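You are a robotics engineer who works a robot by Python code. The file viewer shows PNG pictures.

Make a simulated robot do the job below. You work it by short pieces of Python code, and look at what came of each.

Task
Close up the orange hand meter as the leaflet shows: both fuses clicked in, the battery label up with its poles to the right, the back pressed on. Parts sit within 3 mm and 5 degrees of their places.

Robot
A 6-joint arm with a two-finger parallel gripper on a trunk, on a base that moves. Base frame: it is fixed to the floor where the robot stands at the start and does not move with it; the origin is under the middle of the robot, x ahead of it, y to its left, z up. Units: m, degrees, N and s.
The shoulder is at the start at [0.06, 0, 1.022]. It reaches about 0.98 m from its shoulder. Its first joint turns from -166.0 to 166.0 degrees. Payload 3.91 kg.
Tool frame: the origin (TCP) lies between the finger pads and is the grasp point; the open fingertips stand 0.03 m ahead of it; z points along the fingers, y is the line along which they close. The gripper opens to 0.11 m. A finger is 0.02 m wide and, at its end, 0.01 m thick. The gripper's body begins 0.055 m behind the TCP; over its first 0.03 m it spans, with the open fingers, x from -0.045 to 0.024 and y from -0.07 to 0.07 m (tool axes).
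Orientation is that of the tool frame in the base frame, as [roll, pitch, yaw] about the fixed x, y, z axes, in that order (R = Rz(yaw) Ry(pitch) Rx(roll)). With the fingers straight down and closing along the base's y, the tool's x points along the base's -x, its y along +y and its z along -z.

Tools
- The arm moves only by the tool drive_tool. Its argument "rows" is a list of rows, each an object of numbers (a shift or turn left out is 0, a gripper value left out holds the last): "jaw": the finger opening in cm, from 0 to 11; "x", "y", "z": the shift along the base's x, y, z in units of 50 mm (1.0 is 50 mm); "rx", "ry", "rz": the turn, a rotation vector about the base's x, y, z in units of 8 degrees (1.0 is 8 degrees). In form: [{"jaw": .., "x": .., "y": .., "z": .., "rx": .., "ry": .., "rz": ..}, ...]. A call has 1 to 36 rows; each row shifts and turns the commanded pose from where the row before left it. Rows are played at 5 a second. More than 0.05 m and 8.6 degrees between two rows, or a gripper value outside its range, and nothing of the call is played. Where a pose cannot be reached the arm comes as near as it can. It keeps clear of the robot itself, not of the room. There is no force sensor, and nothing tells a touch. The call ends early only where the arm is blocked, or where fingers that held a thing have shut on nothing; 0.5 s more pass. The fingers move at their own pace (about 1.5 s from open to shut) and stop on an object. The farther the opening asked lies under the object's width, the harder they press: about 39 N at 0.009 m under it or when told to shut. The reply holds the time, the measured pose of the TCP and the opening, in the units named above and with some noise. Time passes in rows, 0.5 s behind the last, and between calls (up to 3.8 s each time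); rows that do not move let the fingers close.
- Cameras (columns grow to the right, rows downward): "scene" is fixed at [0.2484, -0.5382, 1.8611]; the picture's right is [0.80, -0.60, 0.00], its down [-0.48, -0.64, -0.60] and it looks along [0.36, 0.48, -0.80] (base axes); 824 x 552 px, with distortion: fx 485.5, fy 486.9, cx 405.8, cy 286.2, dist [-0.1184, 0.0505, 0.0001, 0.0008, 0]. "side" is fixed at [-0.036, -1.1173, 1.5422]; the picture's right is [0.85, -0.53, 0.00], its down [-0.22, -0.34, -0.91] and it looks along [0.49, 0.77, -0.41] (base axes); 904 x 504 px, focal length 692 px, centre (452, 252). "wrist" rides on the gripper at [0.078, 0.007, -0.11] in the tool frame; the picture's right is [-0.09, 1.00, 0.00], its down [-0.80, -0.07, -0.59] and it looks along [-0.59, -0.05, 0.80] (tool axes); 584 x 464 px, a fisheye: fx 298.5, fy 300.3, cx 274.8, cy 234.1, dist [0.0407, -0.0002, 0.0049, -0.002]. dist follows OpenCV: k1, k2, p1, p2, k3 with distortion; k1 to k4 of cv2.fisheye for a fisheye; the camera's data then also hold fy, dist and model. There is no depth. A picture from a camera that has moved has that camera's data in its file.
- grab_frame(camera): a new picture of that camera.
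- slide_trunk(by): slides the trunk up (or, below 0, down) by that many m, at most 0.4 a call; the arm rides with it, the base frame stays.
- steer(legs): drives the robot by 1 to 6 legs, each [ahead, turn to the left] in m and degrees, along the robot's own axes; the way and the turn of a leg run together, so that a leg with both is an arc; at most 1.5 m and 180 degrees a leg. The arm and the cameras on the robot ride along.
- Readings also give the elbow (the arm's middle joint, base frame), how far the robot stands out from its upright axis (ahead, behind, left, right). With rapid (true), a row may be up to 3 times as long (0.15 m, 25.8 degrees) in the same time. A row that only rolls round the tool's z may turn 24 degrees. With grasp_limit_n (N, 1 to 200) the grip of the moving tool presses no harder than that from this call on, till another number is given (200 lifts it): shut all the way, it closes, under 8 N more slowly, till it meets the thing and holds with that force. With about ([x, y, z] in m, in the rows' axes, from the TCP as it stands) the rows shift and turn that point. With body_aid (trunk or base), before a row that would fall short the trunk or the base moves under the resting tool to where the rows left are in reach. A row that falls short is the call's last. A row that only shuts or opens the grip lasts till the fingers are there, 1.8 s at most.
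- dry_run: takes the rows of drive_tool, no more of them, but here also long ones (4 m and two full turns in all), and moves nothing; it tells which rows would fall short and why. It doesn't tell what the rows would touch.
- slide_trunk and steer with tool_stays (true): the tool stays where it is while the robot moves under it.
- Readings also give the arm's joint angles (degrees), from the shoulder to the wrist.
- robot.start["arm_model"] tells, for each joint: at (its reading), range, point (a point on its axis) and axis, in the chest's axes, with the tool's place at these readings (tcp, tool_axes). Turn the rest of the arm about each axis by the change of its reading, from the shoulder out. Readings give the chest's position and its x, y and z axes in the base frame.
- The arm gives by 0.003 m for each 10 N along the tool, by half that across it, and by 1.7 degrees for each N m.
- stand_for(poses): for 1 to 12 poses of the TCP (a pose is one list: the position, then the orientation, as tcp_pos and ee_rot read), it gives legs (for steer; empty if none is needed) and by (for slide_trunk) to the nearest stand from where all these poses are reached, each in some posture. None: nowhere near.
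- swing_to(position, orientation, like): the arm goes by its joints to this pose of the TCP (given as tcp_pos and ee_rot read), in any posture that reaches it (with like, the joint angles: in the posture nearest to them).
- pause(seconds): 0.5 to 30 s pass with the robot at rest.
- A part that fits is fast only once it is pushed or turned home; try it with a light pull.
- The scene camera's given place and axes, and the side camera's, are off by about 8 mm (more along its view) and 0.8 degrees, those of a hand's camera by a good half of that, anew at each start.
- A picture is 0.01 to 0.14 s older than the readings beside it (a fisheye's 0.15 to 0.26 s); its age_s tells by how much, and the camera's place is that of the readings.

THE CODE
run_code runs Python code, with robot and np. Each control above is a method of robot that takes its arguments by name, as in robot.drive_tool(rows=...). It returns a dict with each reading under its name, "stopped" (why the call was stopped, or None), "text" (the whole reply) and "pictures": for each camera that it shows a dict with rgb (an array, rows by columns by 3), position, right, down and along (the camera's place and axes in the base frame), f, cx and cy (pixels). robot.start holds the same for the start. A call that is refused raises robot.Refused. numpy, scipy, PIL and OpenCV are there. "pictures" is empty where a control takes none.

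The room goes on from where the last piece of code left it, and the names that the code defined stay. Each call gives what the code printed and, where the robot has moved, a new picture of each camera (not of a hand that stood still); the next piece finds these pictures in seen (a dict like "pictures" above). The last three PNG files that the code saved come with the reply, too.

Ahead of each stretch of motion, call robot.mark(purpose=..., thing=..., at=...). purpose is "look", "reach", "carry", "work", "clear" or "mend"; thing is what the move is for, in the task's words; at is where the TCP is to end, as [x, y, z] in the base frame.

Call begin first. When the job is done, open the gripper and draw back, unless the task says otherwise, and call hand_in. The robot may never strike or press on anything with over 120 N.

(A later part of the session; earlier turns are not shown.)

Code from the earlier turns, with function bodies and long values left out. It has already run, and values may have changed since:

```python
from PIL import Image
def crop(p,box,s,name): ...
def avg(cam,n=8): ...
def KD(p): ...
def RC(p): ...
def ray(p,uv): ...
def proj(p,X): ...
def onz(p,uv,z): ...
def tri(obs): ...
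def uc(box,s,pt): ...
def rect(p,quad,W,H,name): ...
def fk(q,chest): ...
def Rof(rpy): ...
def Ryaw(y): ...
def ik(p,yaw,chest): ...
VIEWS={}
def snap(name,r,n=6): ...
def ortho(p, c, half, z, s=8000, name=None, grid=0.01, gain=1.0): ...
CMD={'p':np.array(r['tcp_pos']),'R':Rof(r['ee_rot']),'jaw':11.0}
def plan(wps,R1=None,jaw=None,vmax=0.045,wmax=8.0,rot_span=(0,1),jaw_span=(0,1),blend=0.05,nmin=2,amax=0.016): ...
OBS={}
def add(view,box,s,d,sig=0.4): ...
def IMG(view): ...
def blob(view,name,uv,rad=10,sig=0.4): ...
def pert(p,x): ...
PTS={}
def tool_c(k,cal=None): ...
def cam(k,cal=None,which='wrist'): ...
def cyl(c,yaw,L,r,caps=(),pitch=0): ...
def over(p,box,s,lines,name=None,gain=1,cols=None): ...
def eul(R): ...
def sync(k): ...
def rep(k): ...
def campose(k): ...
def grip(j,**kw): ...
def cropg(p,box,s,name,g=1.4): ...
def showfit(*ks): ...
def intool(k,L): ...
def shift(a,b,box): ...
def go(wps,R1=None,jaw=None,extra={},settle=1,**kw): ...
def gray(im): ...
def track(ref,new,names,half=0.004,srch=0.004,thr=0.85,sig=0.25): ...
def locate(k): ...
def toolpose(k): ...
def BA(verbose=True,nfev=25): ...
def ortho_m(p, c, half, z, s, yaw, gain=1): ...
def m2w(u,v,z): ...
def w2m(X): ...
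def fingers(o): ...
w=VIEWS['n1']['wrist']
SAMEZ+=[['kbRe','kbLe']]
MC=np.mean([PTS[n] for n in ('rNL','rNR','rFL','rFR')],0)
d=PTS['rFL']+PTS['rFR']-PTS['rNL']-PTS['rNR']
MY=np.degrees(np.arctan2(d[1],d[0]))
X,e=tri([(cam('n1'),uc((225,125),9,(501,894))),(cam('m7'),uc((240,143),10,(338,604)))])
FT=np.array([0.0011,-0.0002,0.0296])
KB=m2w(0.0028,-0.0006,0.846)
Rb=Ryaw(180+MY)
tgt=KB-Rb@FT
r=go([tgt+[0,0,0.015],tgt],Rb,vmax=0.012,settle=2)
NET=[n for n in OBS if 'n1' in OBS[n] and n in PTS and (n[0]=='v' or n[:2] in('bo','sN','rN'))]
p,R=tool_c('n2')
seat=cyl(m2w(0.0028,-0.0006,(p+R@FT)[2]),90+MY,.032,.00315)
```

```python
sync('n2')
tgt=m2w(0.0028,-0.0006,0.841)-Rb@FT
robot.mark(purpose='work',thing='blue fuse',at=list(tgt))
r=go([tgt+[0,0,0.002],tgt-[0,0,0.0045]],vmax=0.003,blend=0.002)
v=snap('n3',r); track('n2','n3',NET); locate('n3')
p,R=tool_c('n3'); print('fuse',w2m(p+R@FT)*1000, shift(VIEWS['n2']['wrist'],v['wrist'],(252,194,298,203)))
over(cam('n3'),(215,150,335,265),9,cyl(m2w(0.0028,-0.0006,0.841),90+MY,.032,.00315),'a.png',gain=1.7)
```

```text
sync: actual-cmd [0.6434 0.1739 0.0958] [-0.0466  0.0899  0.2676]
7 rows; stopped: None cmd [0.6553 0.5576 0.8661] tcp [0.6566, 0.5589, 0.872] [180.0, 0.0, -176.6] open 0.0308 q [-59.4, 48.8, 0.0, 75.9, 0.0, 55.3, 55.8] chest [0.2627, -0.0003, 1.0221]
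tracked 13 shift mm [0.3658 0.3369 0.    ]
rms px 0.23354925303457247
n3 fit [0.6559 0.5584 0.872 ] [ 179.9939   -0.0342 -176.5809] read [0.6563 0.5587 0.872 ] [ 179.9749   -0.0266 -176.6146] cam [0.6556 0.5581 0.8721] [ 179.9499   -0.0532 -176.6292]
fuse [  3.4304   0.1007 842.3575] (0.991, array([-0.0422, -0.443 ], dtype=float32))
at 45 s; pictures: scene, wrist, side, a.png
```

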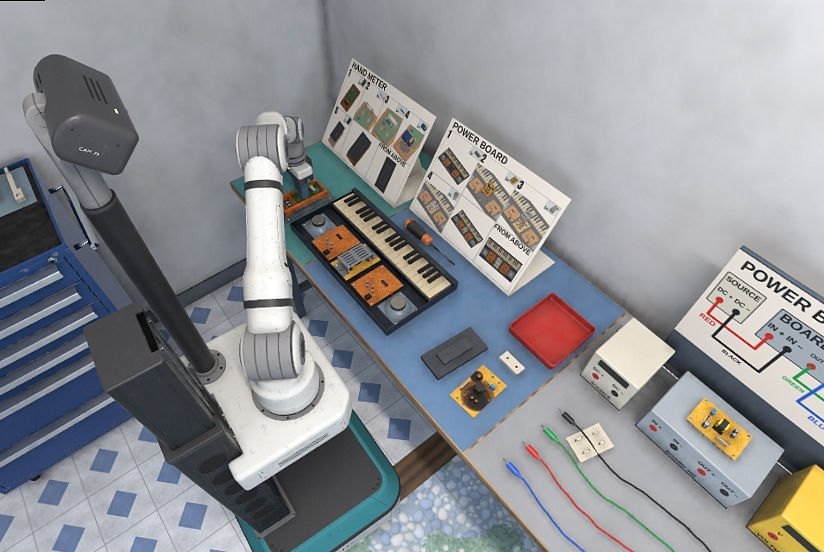

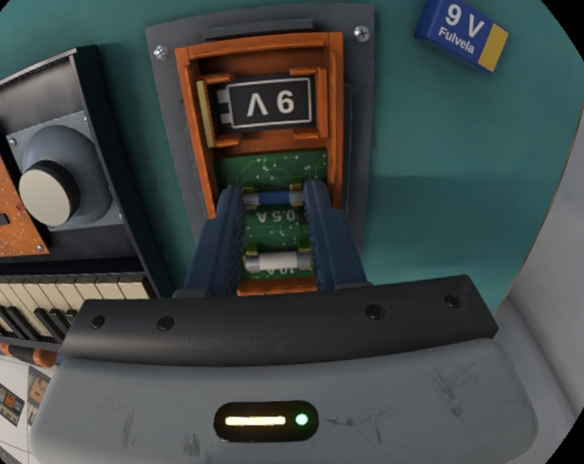

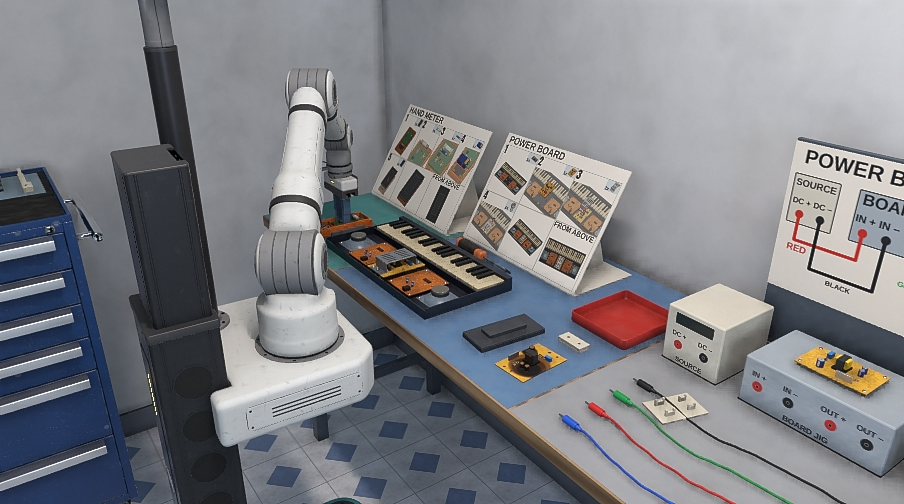

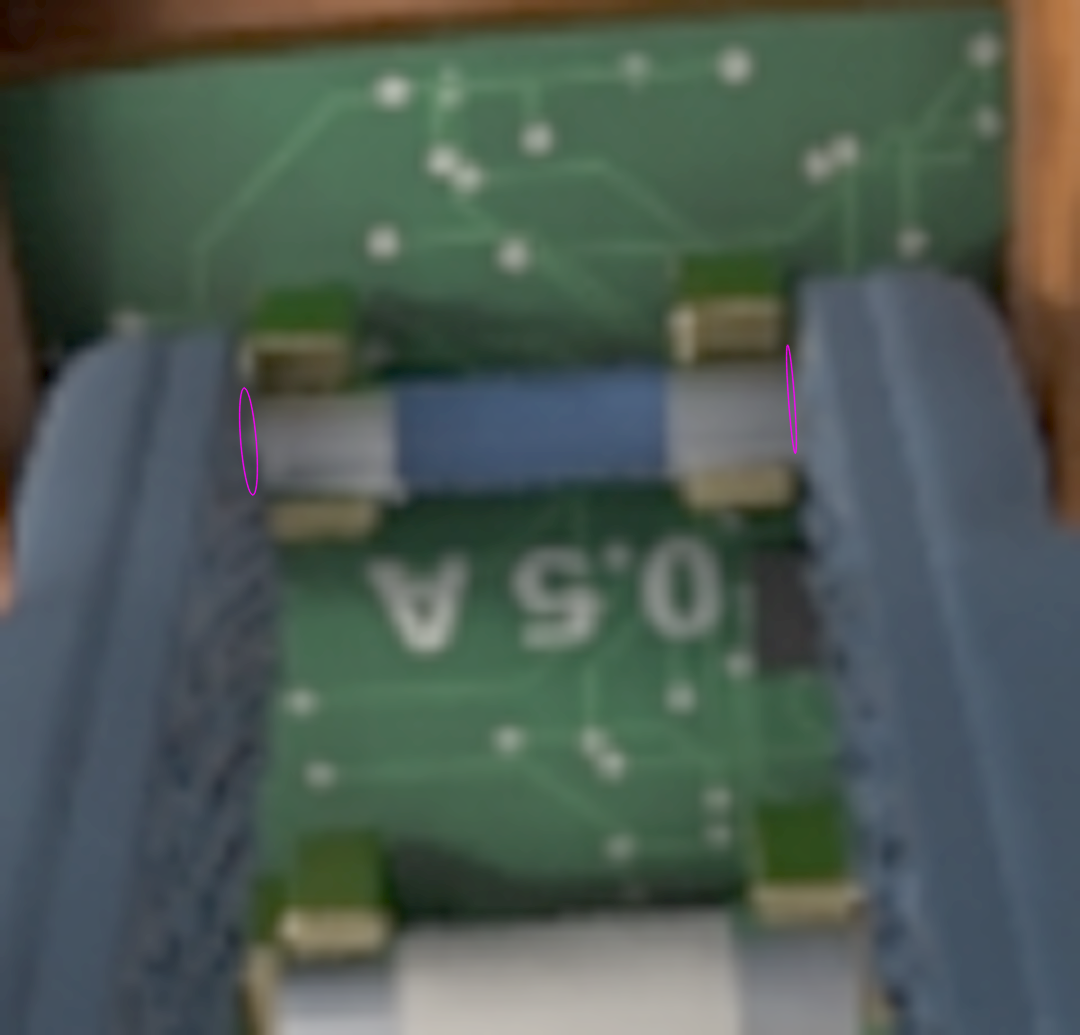

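```python
robot.mark(purpose='work',thing='blue fuse',at=list(tgt))
r=go([CMD['p']+[0,-0.0005,-0.0038]],vmax=0.002)
v=snap('n4',r); track('n3','n4',NET); locate('n4')
p,R=tool_c('n4'); print('fuse',w2m(p+R@FT)*1000, shift(VIEWS['n3']['wrist'],v['wrist'],(256,194,294,203)))
print('board',shift(VIEWS['n3']['wrist'],v['wrist'],(250,208,300,250)))
over(cam('n4'),(215,150,335,285),8,cyl(m2w(0.0028,-0.0006,0.841),90+MY,.032,.00315),'a.png',gain=1.7)
```

```text
3 rows; stopped: None cmd [0.6553 0.5571 0.8623] tcp [0.6565, 0.5588, 0.872] [179.9, 0.1, -176.6] open 0.0308 q [-59.4, 48.8, 0.0, 75.9, 0.0, 55.2, 55.8] chest [0.2623, -0.0006, 1.0223]
tracked 13 shift mm [0.3381 0.2805 0.    ]
rms px 0.23960012097887876
n4 fit [0.6559 0.5583 0.872 ] [ 179.9241    0.0439 -176.5814] read [0.6562 0.5586 0.872 ] [ 179.9018    0.0642 -176.617 ] cam [0.6555 0.5581 0.872 ] [ 179.9036    0.0284 -176.634 ]
fuse [  3.4241   0.082  842.353 ] (0.999, array([0.0105, 0.0891], dtype=float32))
board (1.0, array([ 0.0209, -0.0096], dtype=float32))
at 45 s; pictures: scene, wrist, side, a.png
```

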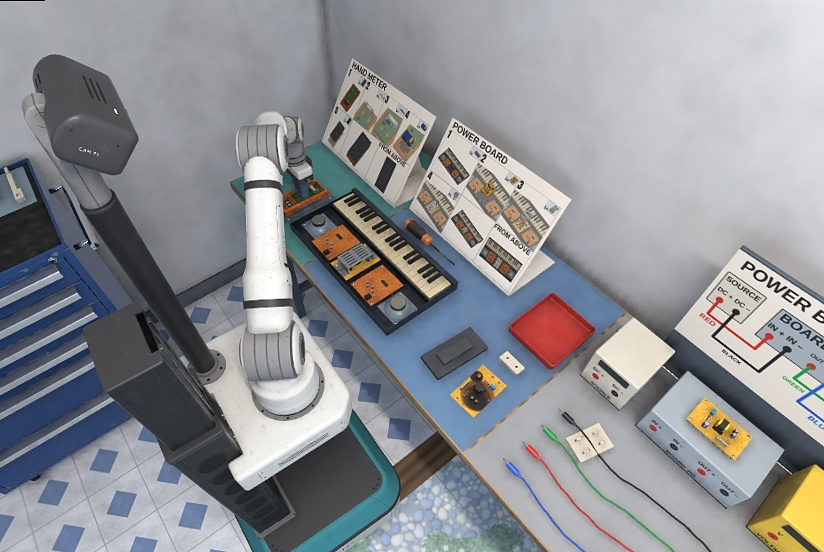

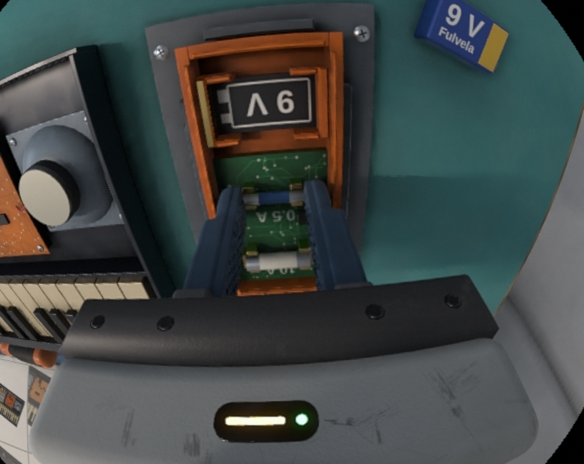

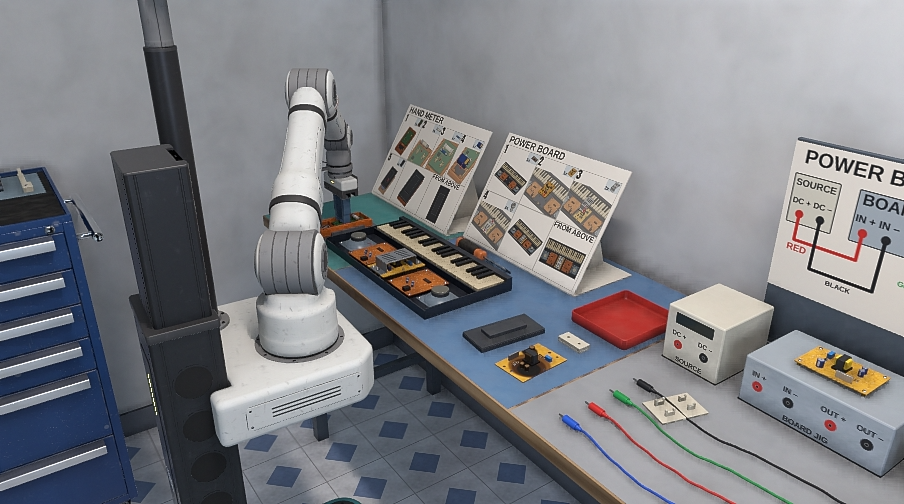

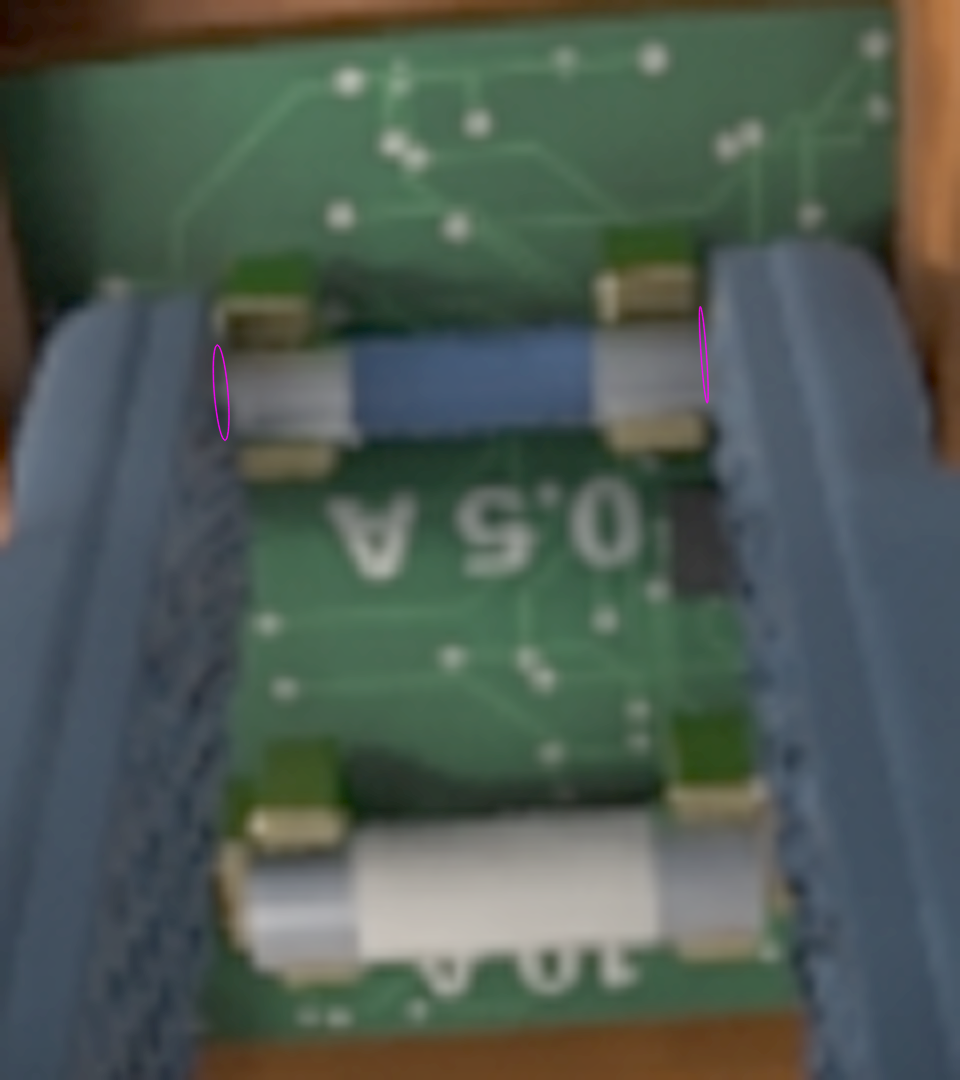

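```python
robot.mark(purpose='work',thing='blue fuse',at=[0.6559,0.5583,0.873])
r=go([(0.6555,0.5578,0.8741)],vmax=0.005)
v=snap('n5',r); track('n4','n5',NET); locate('n5')
p,R=tool_c('n5'); print('fuse',w2m(p+R@FT)*1000, shift(VIEWS['n4']['wrist'],v['wrist'],(256,194,294,203)))
print('board',shift(VIEWS['n4']['wrist'],v['wrist'],(250,208,300,250)))
over(cam('n5'),(215,150,335,285),8,cyl(m2w(0.0028,-0.0006,0.841),90+MY,.032,.00315),'a.png',gain=1.7)
```

```text
5 rows; stopped: None cmd [0.6555 0.5578 0.8741] tcp [0.6568, 0.559, 0.8738] [-179.9, -0.3, -176.7] open 0.0308 q [-59.4, 48.6, 0.0, 75.7, 0.1, 55.8, 55.7] chest [0.2626, -0.0001, 1.0219]
tracked 13 shift mm [1.2418 0.251  0.    ]
rms px 0.356632786509707
n5 fit [0.656  0.5585 0.8722] [-179.9077   -0.2378 -176.6543] read [0.6566 0.5589 0.8738] [-179.8915   -0.3011 -176.7058] cam [0.6561 0.5585 0.8739] [-179.8831   -0.3022 -176.7115]
fuse [  3.4314   0.1407 842.618 ] (0.997, array([-0.0095, -0.024 ], dtype=float32))
board (0.997, array([-0.0031, -0.2103], dtype=float32))
at 46 s; pictures: scene, wrist, side, a.png
```

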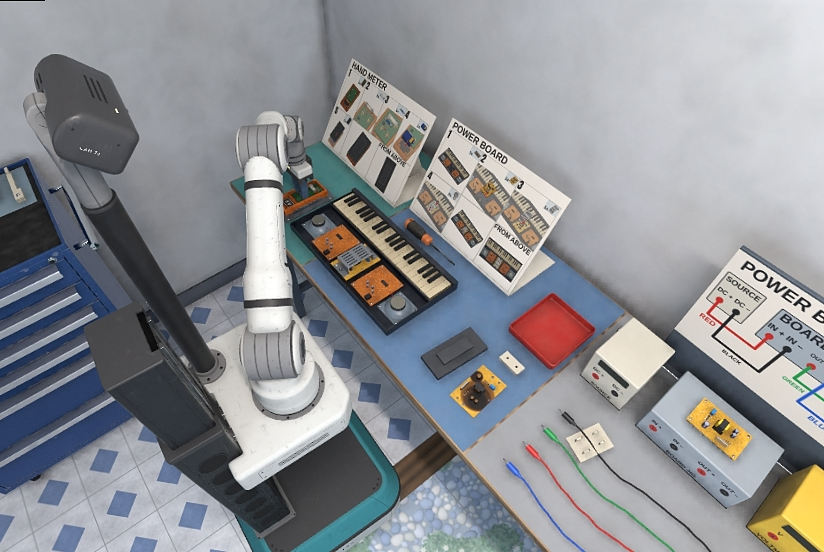

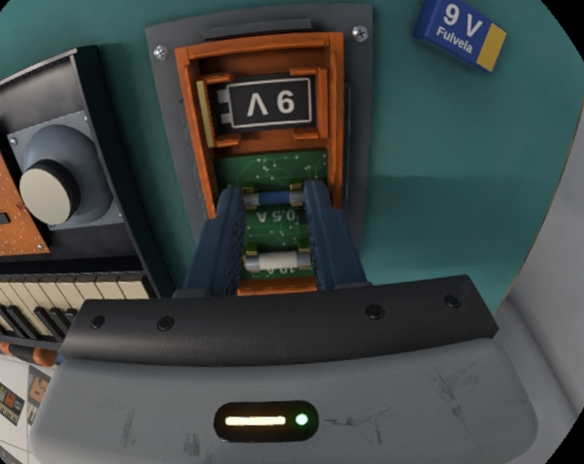

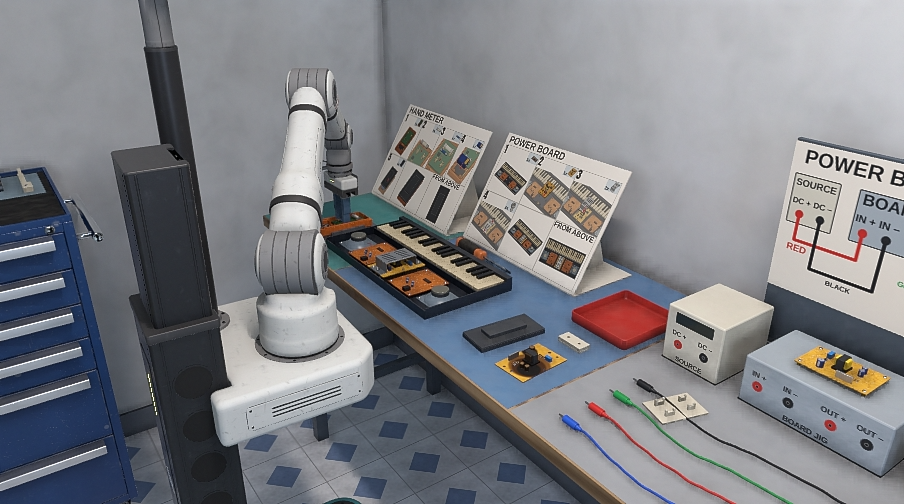

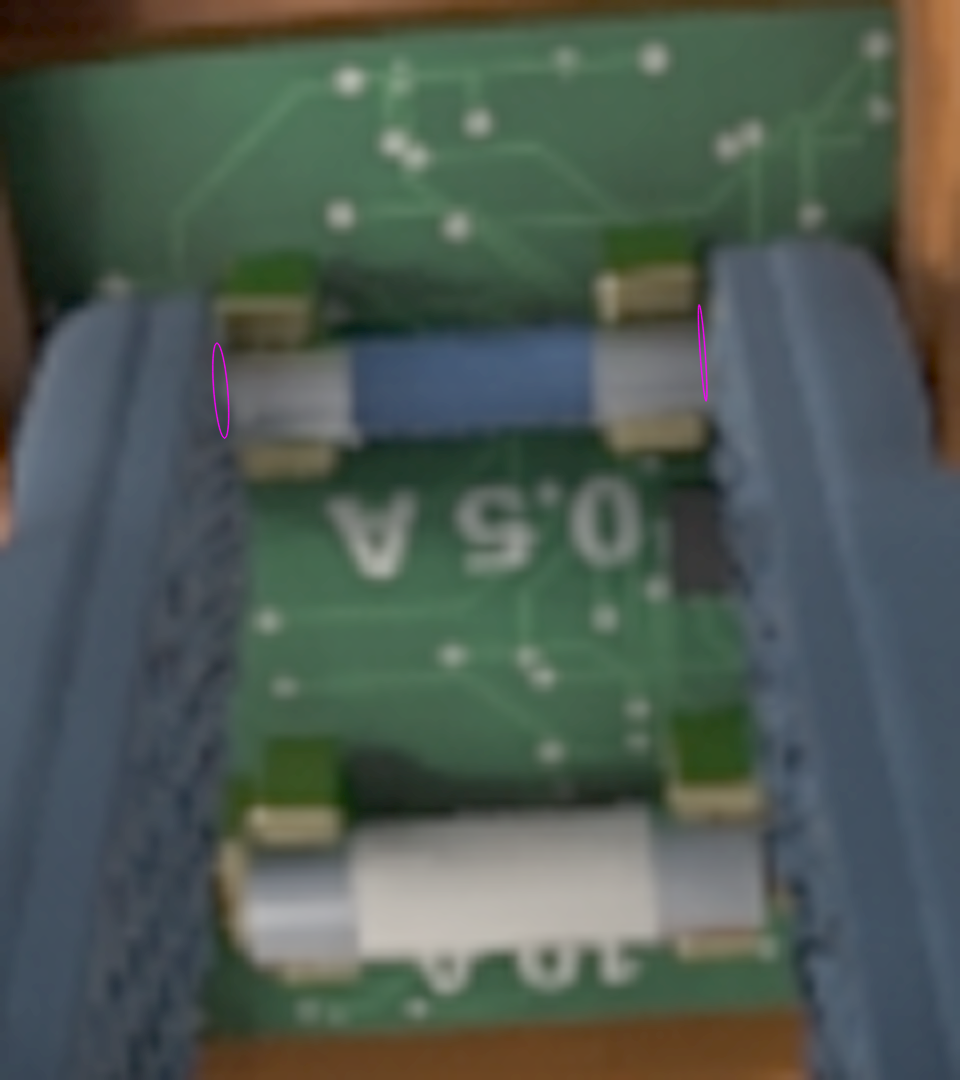

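```python
w,rr=avg('wrist',6); print(w['position'],w['age_s'],VIEWS['n5']['wrist']['position'],VIEWS['n5']['wrist']['age_s'])
print('board',shift(VIEWS['n4']['wrist'],w,(250,208,300,250)))
for a,b in (('n2','n3'),('n3','n4'),('n4','n5')):
    print(a,b,'side',shift(VIEWS[a]['side'],VIEWS[b]['side'],(333,168,361,200)),'scene',shift(VIEWS[a]['scene'],VIEWS[b]['scene'],(288,155,314,184)))
```

```text
[0.5787 0.5617 0.9847] 0.239 [0.5787 0.5617 0.9847] 0.239
board (0.997, array([-0.0025, -0.2086], dtype=float32))
n2 n3 side (0.989, array([-0.0339,  1.3836], dtype=float32)) scene (0.996, array([0.0006, 0.9899], dtype=float32))
n3 n4 side (1.0, array([-0.0076,  0.005 ], dtype=float32)) scene (0.999, array([0.0063, 0.061 ], dtype=float32))
n4 n5 side (0.998, array([-0.045 , -0.8906], dtype=float32)) scene (0.996, array([-0.0042, -0.7961], dtype=float32))
at 46 s; pictures: none, as the robot has not moved
```

```python
for a,b in (('m3','m4'),('m4','m5'),('m5','m6'),('m6','m7')):
    print(a,b,'side',shift(VIEWS[a]['side'],VIEWS[b]['side'],(334,150,378,196)),'scene',shift(VIEWS[a]['scene'],VIEWS[b]['scene'],(300,135,326,170)))
r=robot.pause(seconds=0.5); print(r['tcp_pos'],r['ee_rot'],r['opening'])
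v=snap('n6',r); track('n4','n6',NET); locate('n6')
p,R=tool_c('n6'); print('fuse',w2m(p+R@FT)*1000, shift(VIEWS['n4']['wrist'],v['wrist'],(256,194,294,203)))
print('board',shift(VIEWS['n4']['wrist'],v['wrist'],(250,208,300,250)))
print('side',shift(VIEWS['n4']['side'],v['side'],(333,168,361,200)))
over(cam('n6'),(215,150,335,285),8,cyl(m2w(0.0028,-0.0006,0.841),90+MY,.032,.00315),'a.png',gain=1.7)
```

```text
m3 m4 side (0.993, array([0.0937, 1.0103], dtype=float32)) scene (0.955, array([0.354 , 0.8159], dtype=float32))
m4 m5 side (0.993, array([0.1435, 0.9393], dtype=float32)) scene (0.985, array([0.1294, 0.6279], dtype=float32))
m5 m6 side (0.988, array([ 0.2164, -0.0086], dtype=float32)) scene (0.994, array([0.1254, 0.0358], dtype=float32))
m6 m7 side (0.954, array([ 0.3338, -0.3985], dtype=float32)) scene (0.964, array([ 0.2613, -0.2669], dtype=float32))
[0.6568, 0.5592, 0.8741] [-179.9, -0.3, -176.8] 0.0308
tracked 13 shift mm [0.7529 0.3043 0.    ]
rms px 0.6651255955806098
n6 fit [0.656  0.5585 0.8724] [-179.8887   -0.1952 -176.7245] read [0.6566 0.559  0.8741] [-179.8999   -0.2942 -176.7623] cam [0.6562 0.5586 0.8742] [-179.8998   -0.2883 -176.7247]
fuse [  3.439    0.1552 842.8189] (0.989, array([0.0344, 0.4306], dtype=float32))
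board (0.994, array([-0.042 , -0.7553], dtype=float32))
side (0.998, array([-0.0327, -1.035 ], dtype=float32))
at 47 s; pictures: scene, wrist, side, a.png
```

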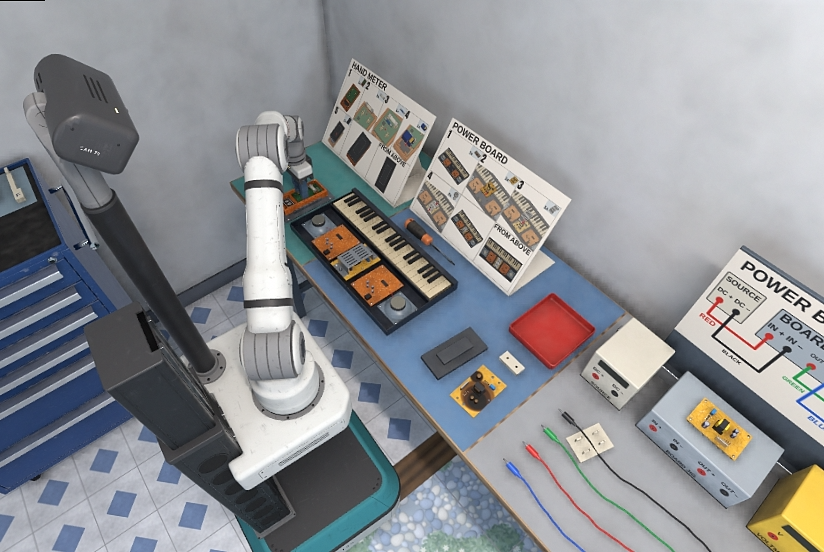

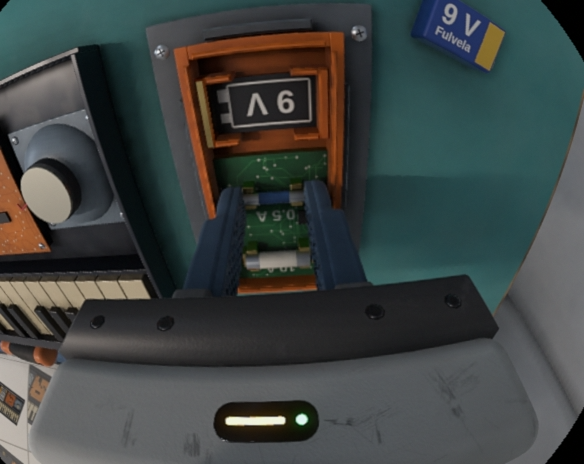

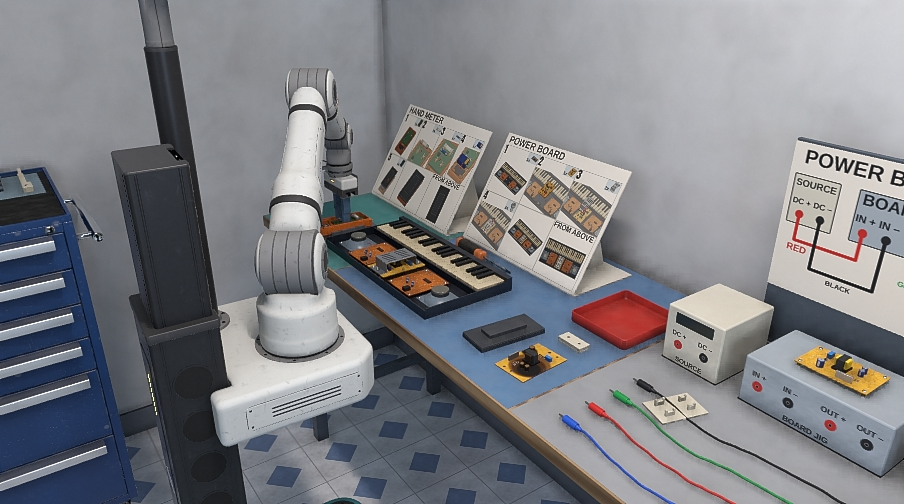

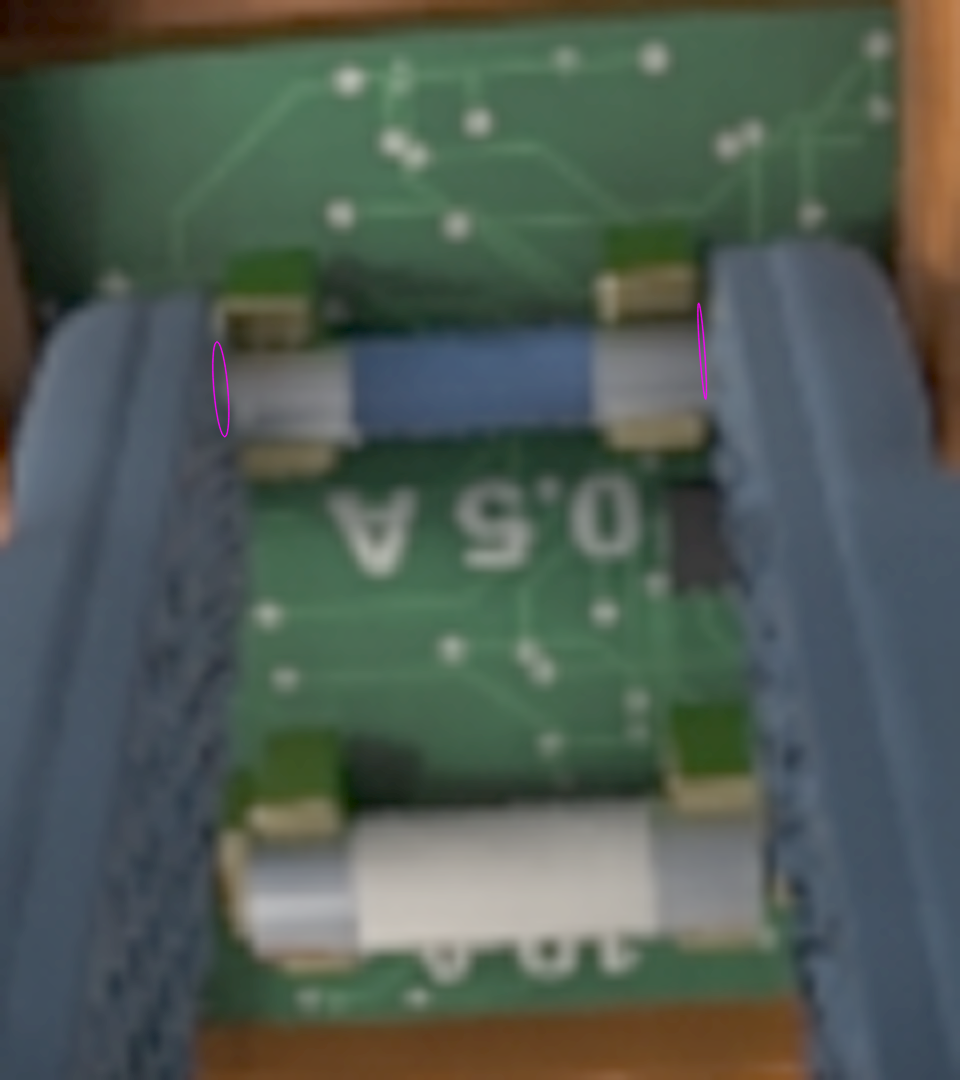

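```python
for nm,box in dict(screwL=(350,22,374,46),screwR=(148,40,172,64),battery=(420,0,510,70),speaker=(15,150,85,230),bay=(225,75,315,130),rimN=(235,28,345,60),vias=(250,154,330,182),clipN=(286,176,304,191),clipF=(288,201,304,209),text=(255,209,306,224),white=(248,243,312,275)).items():
    print(nm,shift(VIEWS['n4']['wrist'],VIEWS['n6']['wrist'],box))
for k in ('n5','n6'): print('side meter near',shift(VIEWS['n4']['side'],VIEWS[k]['side'],(322,224,338,238)),'far',shift(VIEWS['n4']['side'],VIEWS[k]['side'],(356,212,374,228)))
Image.fromarray(np.vstack([over(VIEWS[k]['side'],(310,205,385,245),14,[]) for k in ('n4','n6')])).save('a.png')
```

```text
screwL (0.994, array([-2.6601, -0.5364], dtype=float32))
screwR (0.935, array([ 0.4548, -0.3953], dtype=float32))
battery (0.997, array([-3.6734, -0.9342], dtype=float32))
speaker (0.997, array([ 1.5756, -2.2203], dtype=float32))
bay (0.998, array([ 0.1379, -0.0549], dtype=float32))
rimN (0.981, array([ 0.4079, -0.0748], dtype=float32))
vias (0.992, array([ 0.0819, -0.1449], dtype=float32))
clipN (0.985, array([0.1185, 0.1005], dtype=float32))
clipF (0.994, array([ 0.1662, -0.0686], dtype=float32))
text (0.996, array([-0.0588, -0.6972], dtype=float32))
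white (0.992, array([-0.1782, -1.4275], dtype=float32))
side meter near (0.959, array([-0.4415, -0.8964], dtype=float32)) far (0.906, array([ 0.1275, -0.21  ], dtype=float32))
side meter near (0.926, array([-0.5928, -1.0034], dtype=float32)) far (0.923, array([ 0.0833, -0.1812], dtype=float32))
at 47 s; pictures: a.png
```

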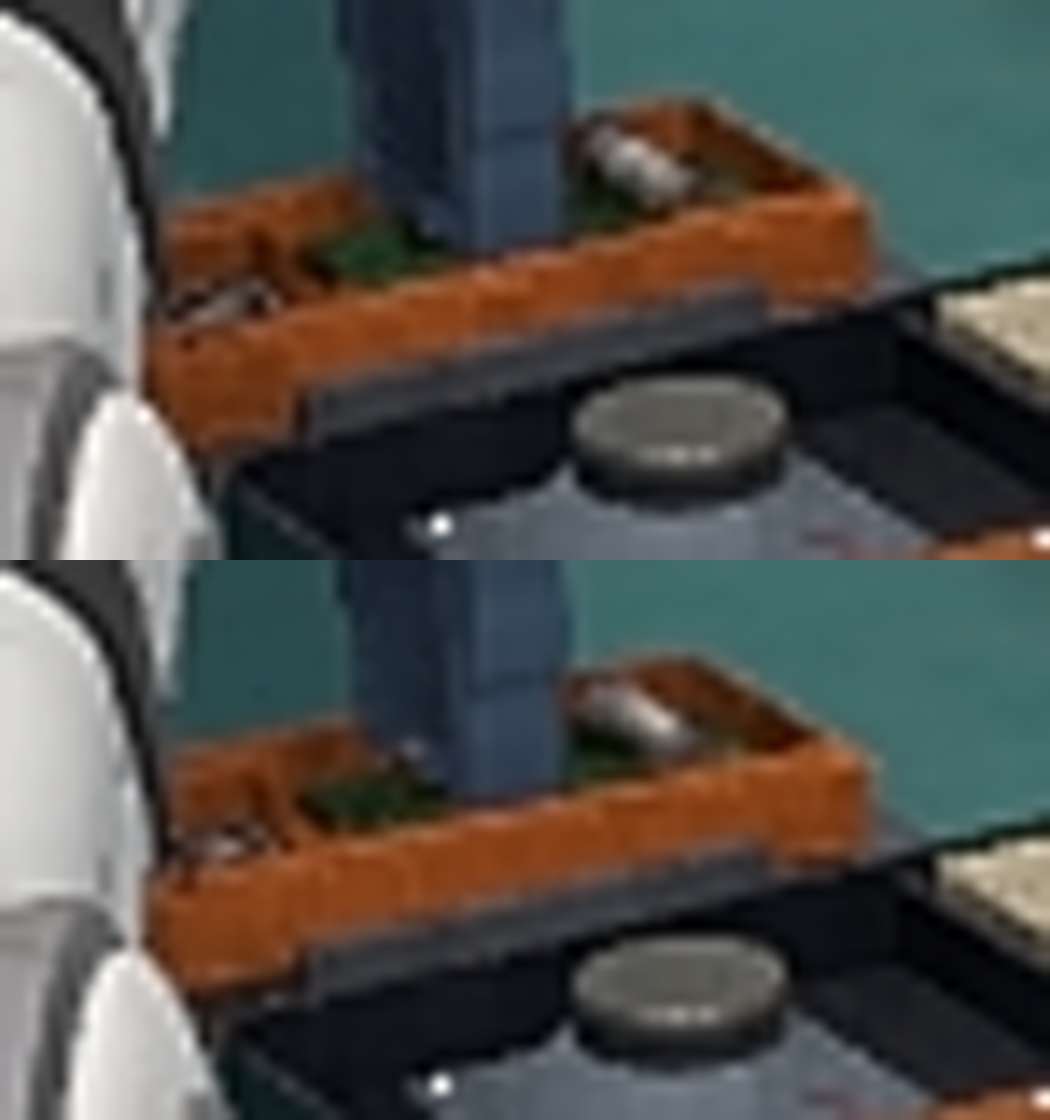

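```python
robot.mark(purpose='clear',thing='blue fuse',at=[0.6559,0.5583,0.872])
r=go([CMD['p']+[0,0,-0.003]],vmax=0.002,settle=1)
r=grip(3.6)
v=snap('n7',r)
FIX=['sNL','sNR','pNL','pNR']
track('n1','n7',[n for n in NET if n[0]!='s']); locate('n7')
for nm,box in dict(screwL=(350,22,374,46),battery=(420,0,510,70),speaker=(15,150,85,230),bay=(225,75,315,130),vias=(250,154,330,182),blue=(256,194,294,203),white=(248,243,312,275)).items():
    print(nm,shift(VIEWS['n4']['wrist'],v['wrist'],box))
Image.fromarray(np.hstack([ortho_m(cam(k),m2w(-.05,0,0),(.036,.04),0.843,9000,MY,1.4) for k in ('n1','n7')])).save('a.png')
cropg(VIEWS['m7']['wrist'],(45,140,185,275),8,'b.png',1.7)
Image.fromarray(np.hstack([ortho(cam(k),(0.575,0.665),0.04,0.8385,s=7000,gain=1.5) for k in ('n1','m2')])).save('c.png')
```

```text
3 rows; stopped: None cmd [0.6555 0.5578 0.8711] tcp [0.6576, 0.559, 0.8728] [-180.0, -0.2, -176.7] open 0.0308 q [-59.4, 48.8, 0.0, 75.8, 0.1, 55.5, 55.8] chest [0.2625, -0.0002, 1.0221]
grip None 0.0359 [0.6579, 0.5592, 0.8723] [-180.0, -0.2, -176.7]
tracked 11 shift mm [1.4355 0.836  0.    ]
rms px 0.20052842662593978
n7 fit [0.6563 0.5583 0.8717] [ 179.9862   -0.1737 -176.6795] read [0.6576 0.5591 0.872 ] [ 179.9847   -0.1736 -176.7304] cam [0.657  0.5587 0.8713] [ 179.9693   -0.1472 -176.7609]
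screwL (0.998, array([-1.7593, -0.5674], dtype=float32))
battery (0.998, array([-1.2403, -0.8098], dtype=float32))
speaker (0.997, array([-1.2815, -0.082 ], dtype=float32))
bay (0.996, array([ 0.0546, -0.466 ], dtype=float32))
vias (0.967, array([ 0.0944, -0.2279], dtype=float32))
blue (0.959, array([0.054 , 0.5671], dtype=float32))
white (0.994, array([0.1978, 0.1309], dtype=float32))
at 49 s; pictures: scene, wrist, side, a.png, b.png, c.png
```

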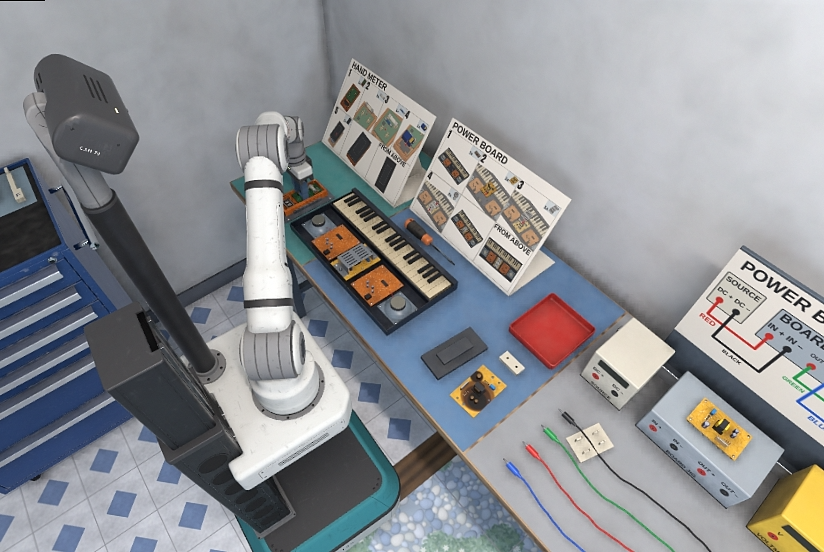

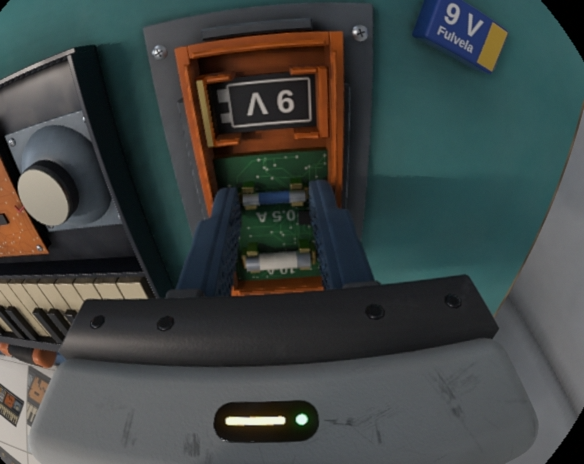

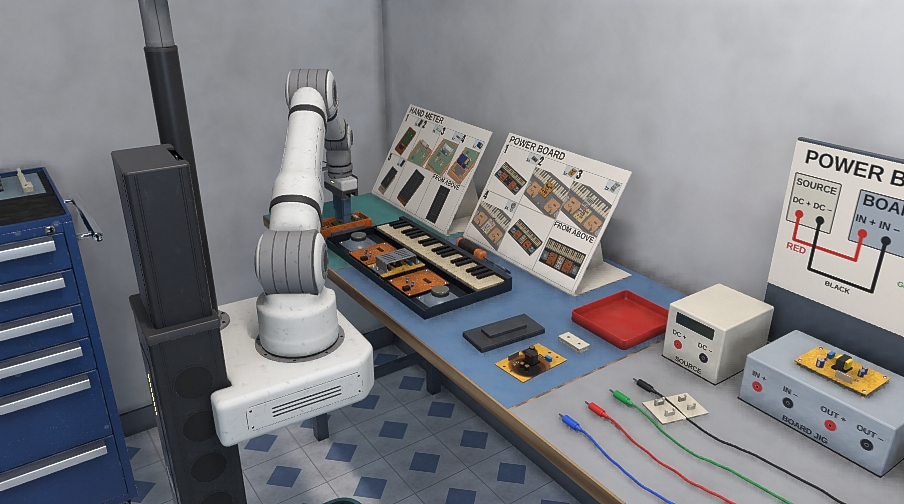

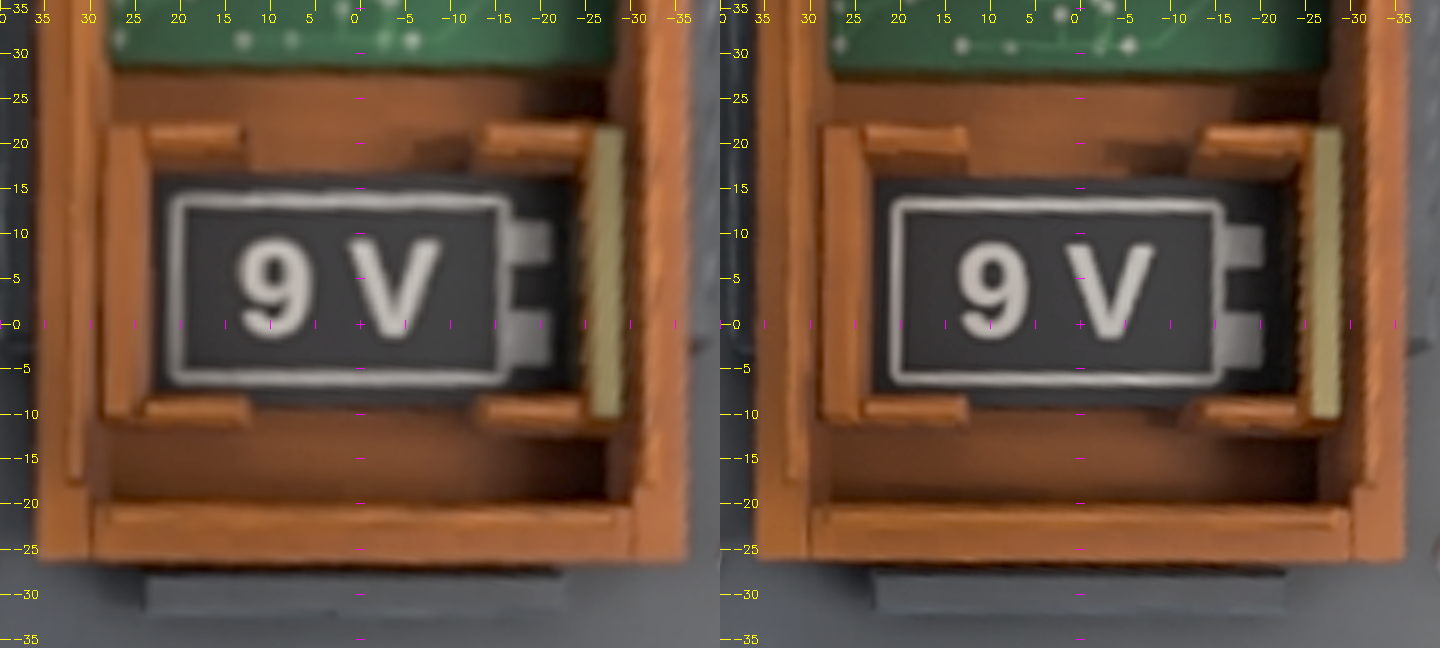

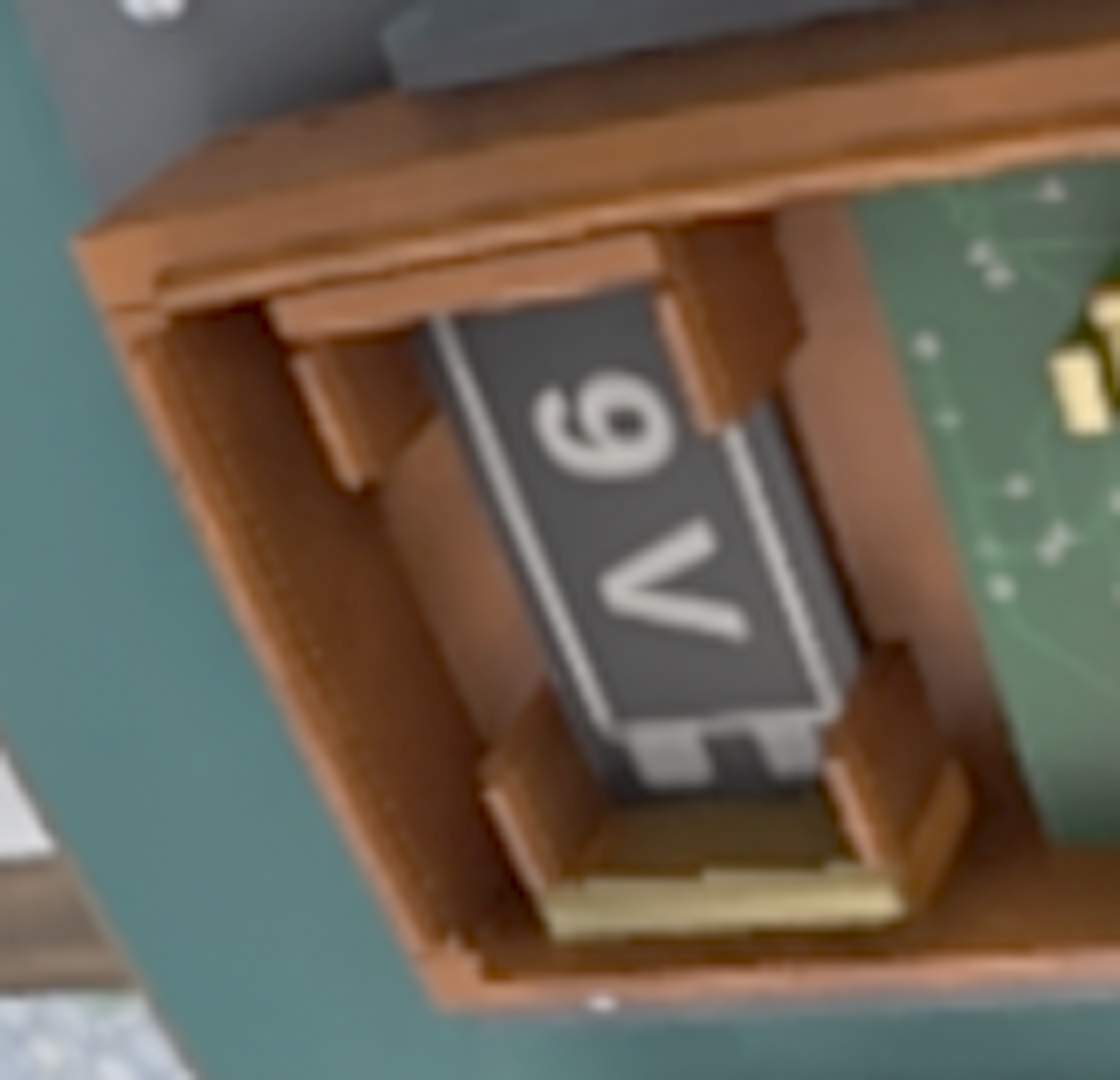

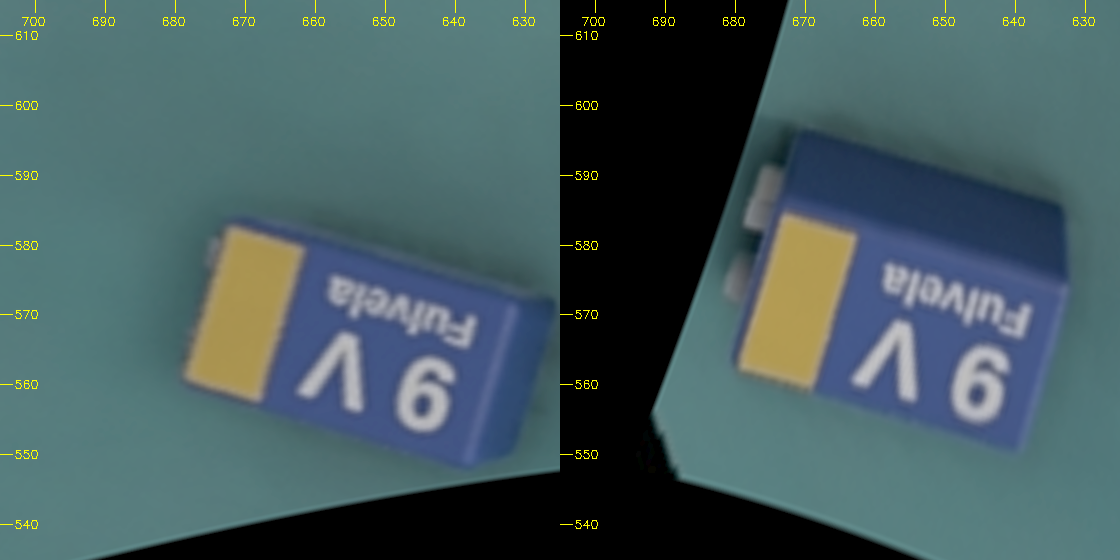

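```python
def o2w(c,half,s,pt,z): return np.array([c[0]+half-(pt[1]+.5)/s,c[1]+half-(pt[0]+.5)/s,z])
A=[(229,225),(306,247),(262,403),(184,380)]; B=[(783-560,211),(857-560,234),(814-560,390),(738-560,369)]
Y=[]
for i,(a,b) in enumerate(zip(A,B)):
    ua=proj(cam('n1'),o2w((0.575,0.665),.04,7000,a,.8385))[0]; ub=proj(cam('m2'),o2w((0.575,0.665),.04,7000,b,.8385))[0]
    X,e=tri([(cam('n1'),ua),(cam('m2'),ub)]); Y.append(X); print(X,e); OBS['Y%d'%i]={'n1':(ua,.3),'m2':(ub,.3)}; PTS['Y%d'%i]=X
Y=np.array(Y); d=Y[3]+Y[2]-Y[0]-Y[1]; TY=np.degrees(np.arctan2(d[1],d[0]))-90; print(TY)
ax=np.array([np.cos(np.radians(TY)),np.sin(np.radians(TY)),0]); TC=Y.mean(0)-ax*0.0135; print(TC)
Image.fromarray(np.hstack([ortho_m(cam(k),TC,(.035,.027),TC[2],9000,TY,1.5) for k in ('n1','m2','m3')])).save('c.png')
sync('n7')
robot.mark(purpose='reach',thing='battery',at=[TC[0],TC[1],0.895])
p0=CMD['p']
r=go([(p0[0],p0[1],0.925),(TC[0],TC[1],0.925),(TC[0],TC[1],0.895)],Ryaw(TY+180),4.0,rot_span=(.15,.95),jaw_span=(.25,1),blend=0.03,vmax=0.025,settle=2)
v=snap('t1',r)
cropg(v['wrist'],(205,100,345,240),8,'a.png',1.4)
```

```text
[0.5829 0.6737 0.8361] [array([-0.1,  0. ]), array([-0.1, -0.1])]
[0.5797 0.6628 0.836 ] [array([ 0.2, -0.1]), array([0.2, 0.2])]
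[0.5571 0.669  0.8361] [array([ 0.1, -0. ]), array([0.1, 0.1])]
[0.5605 0.68   0.8365] [array([ 0.1, -0. ]), array([0.1, 0. ])]
74.38499110751732
[0.5664 0.6584 0.8362]
sync: actual-cmd [0.7796 0.5444 0.5534] [ 0.0505  0.0844 -0.0691]
17 rows; stopped: None cmd [0.5664 0.6584 0.895 ] tcp [0.5673, 0.658, 0.8952] [-179.8, 0.1, -106.2] open 0.04 q [-70.0, 55.2, 0.0, 59.4, -0.2, 65.4, -4.1] chest [0.2627, -0.0001, 1.0221]
at 52 s; pictures: scene, wrist, side, c.png, a.png
```

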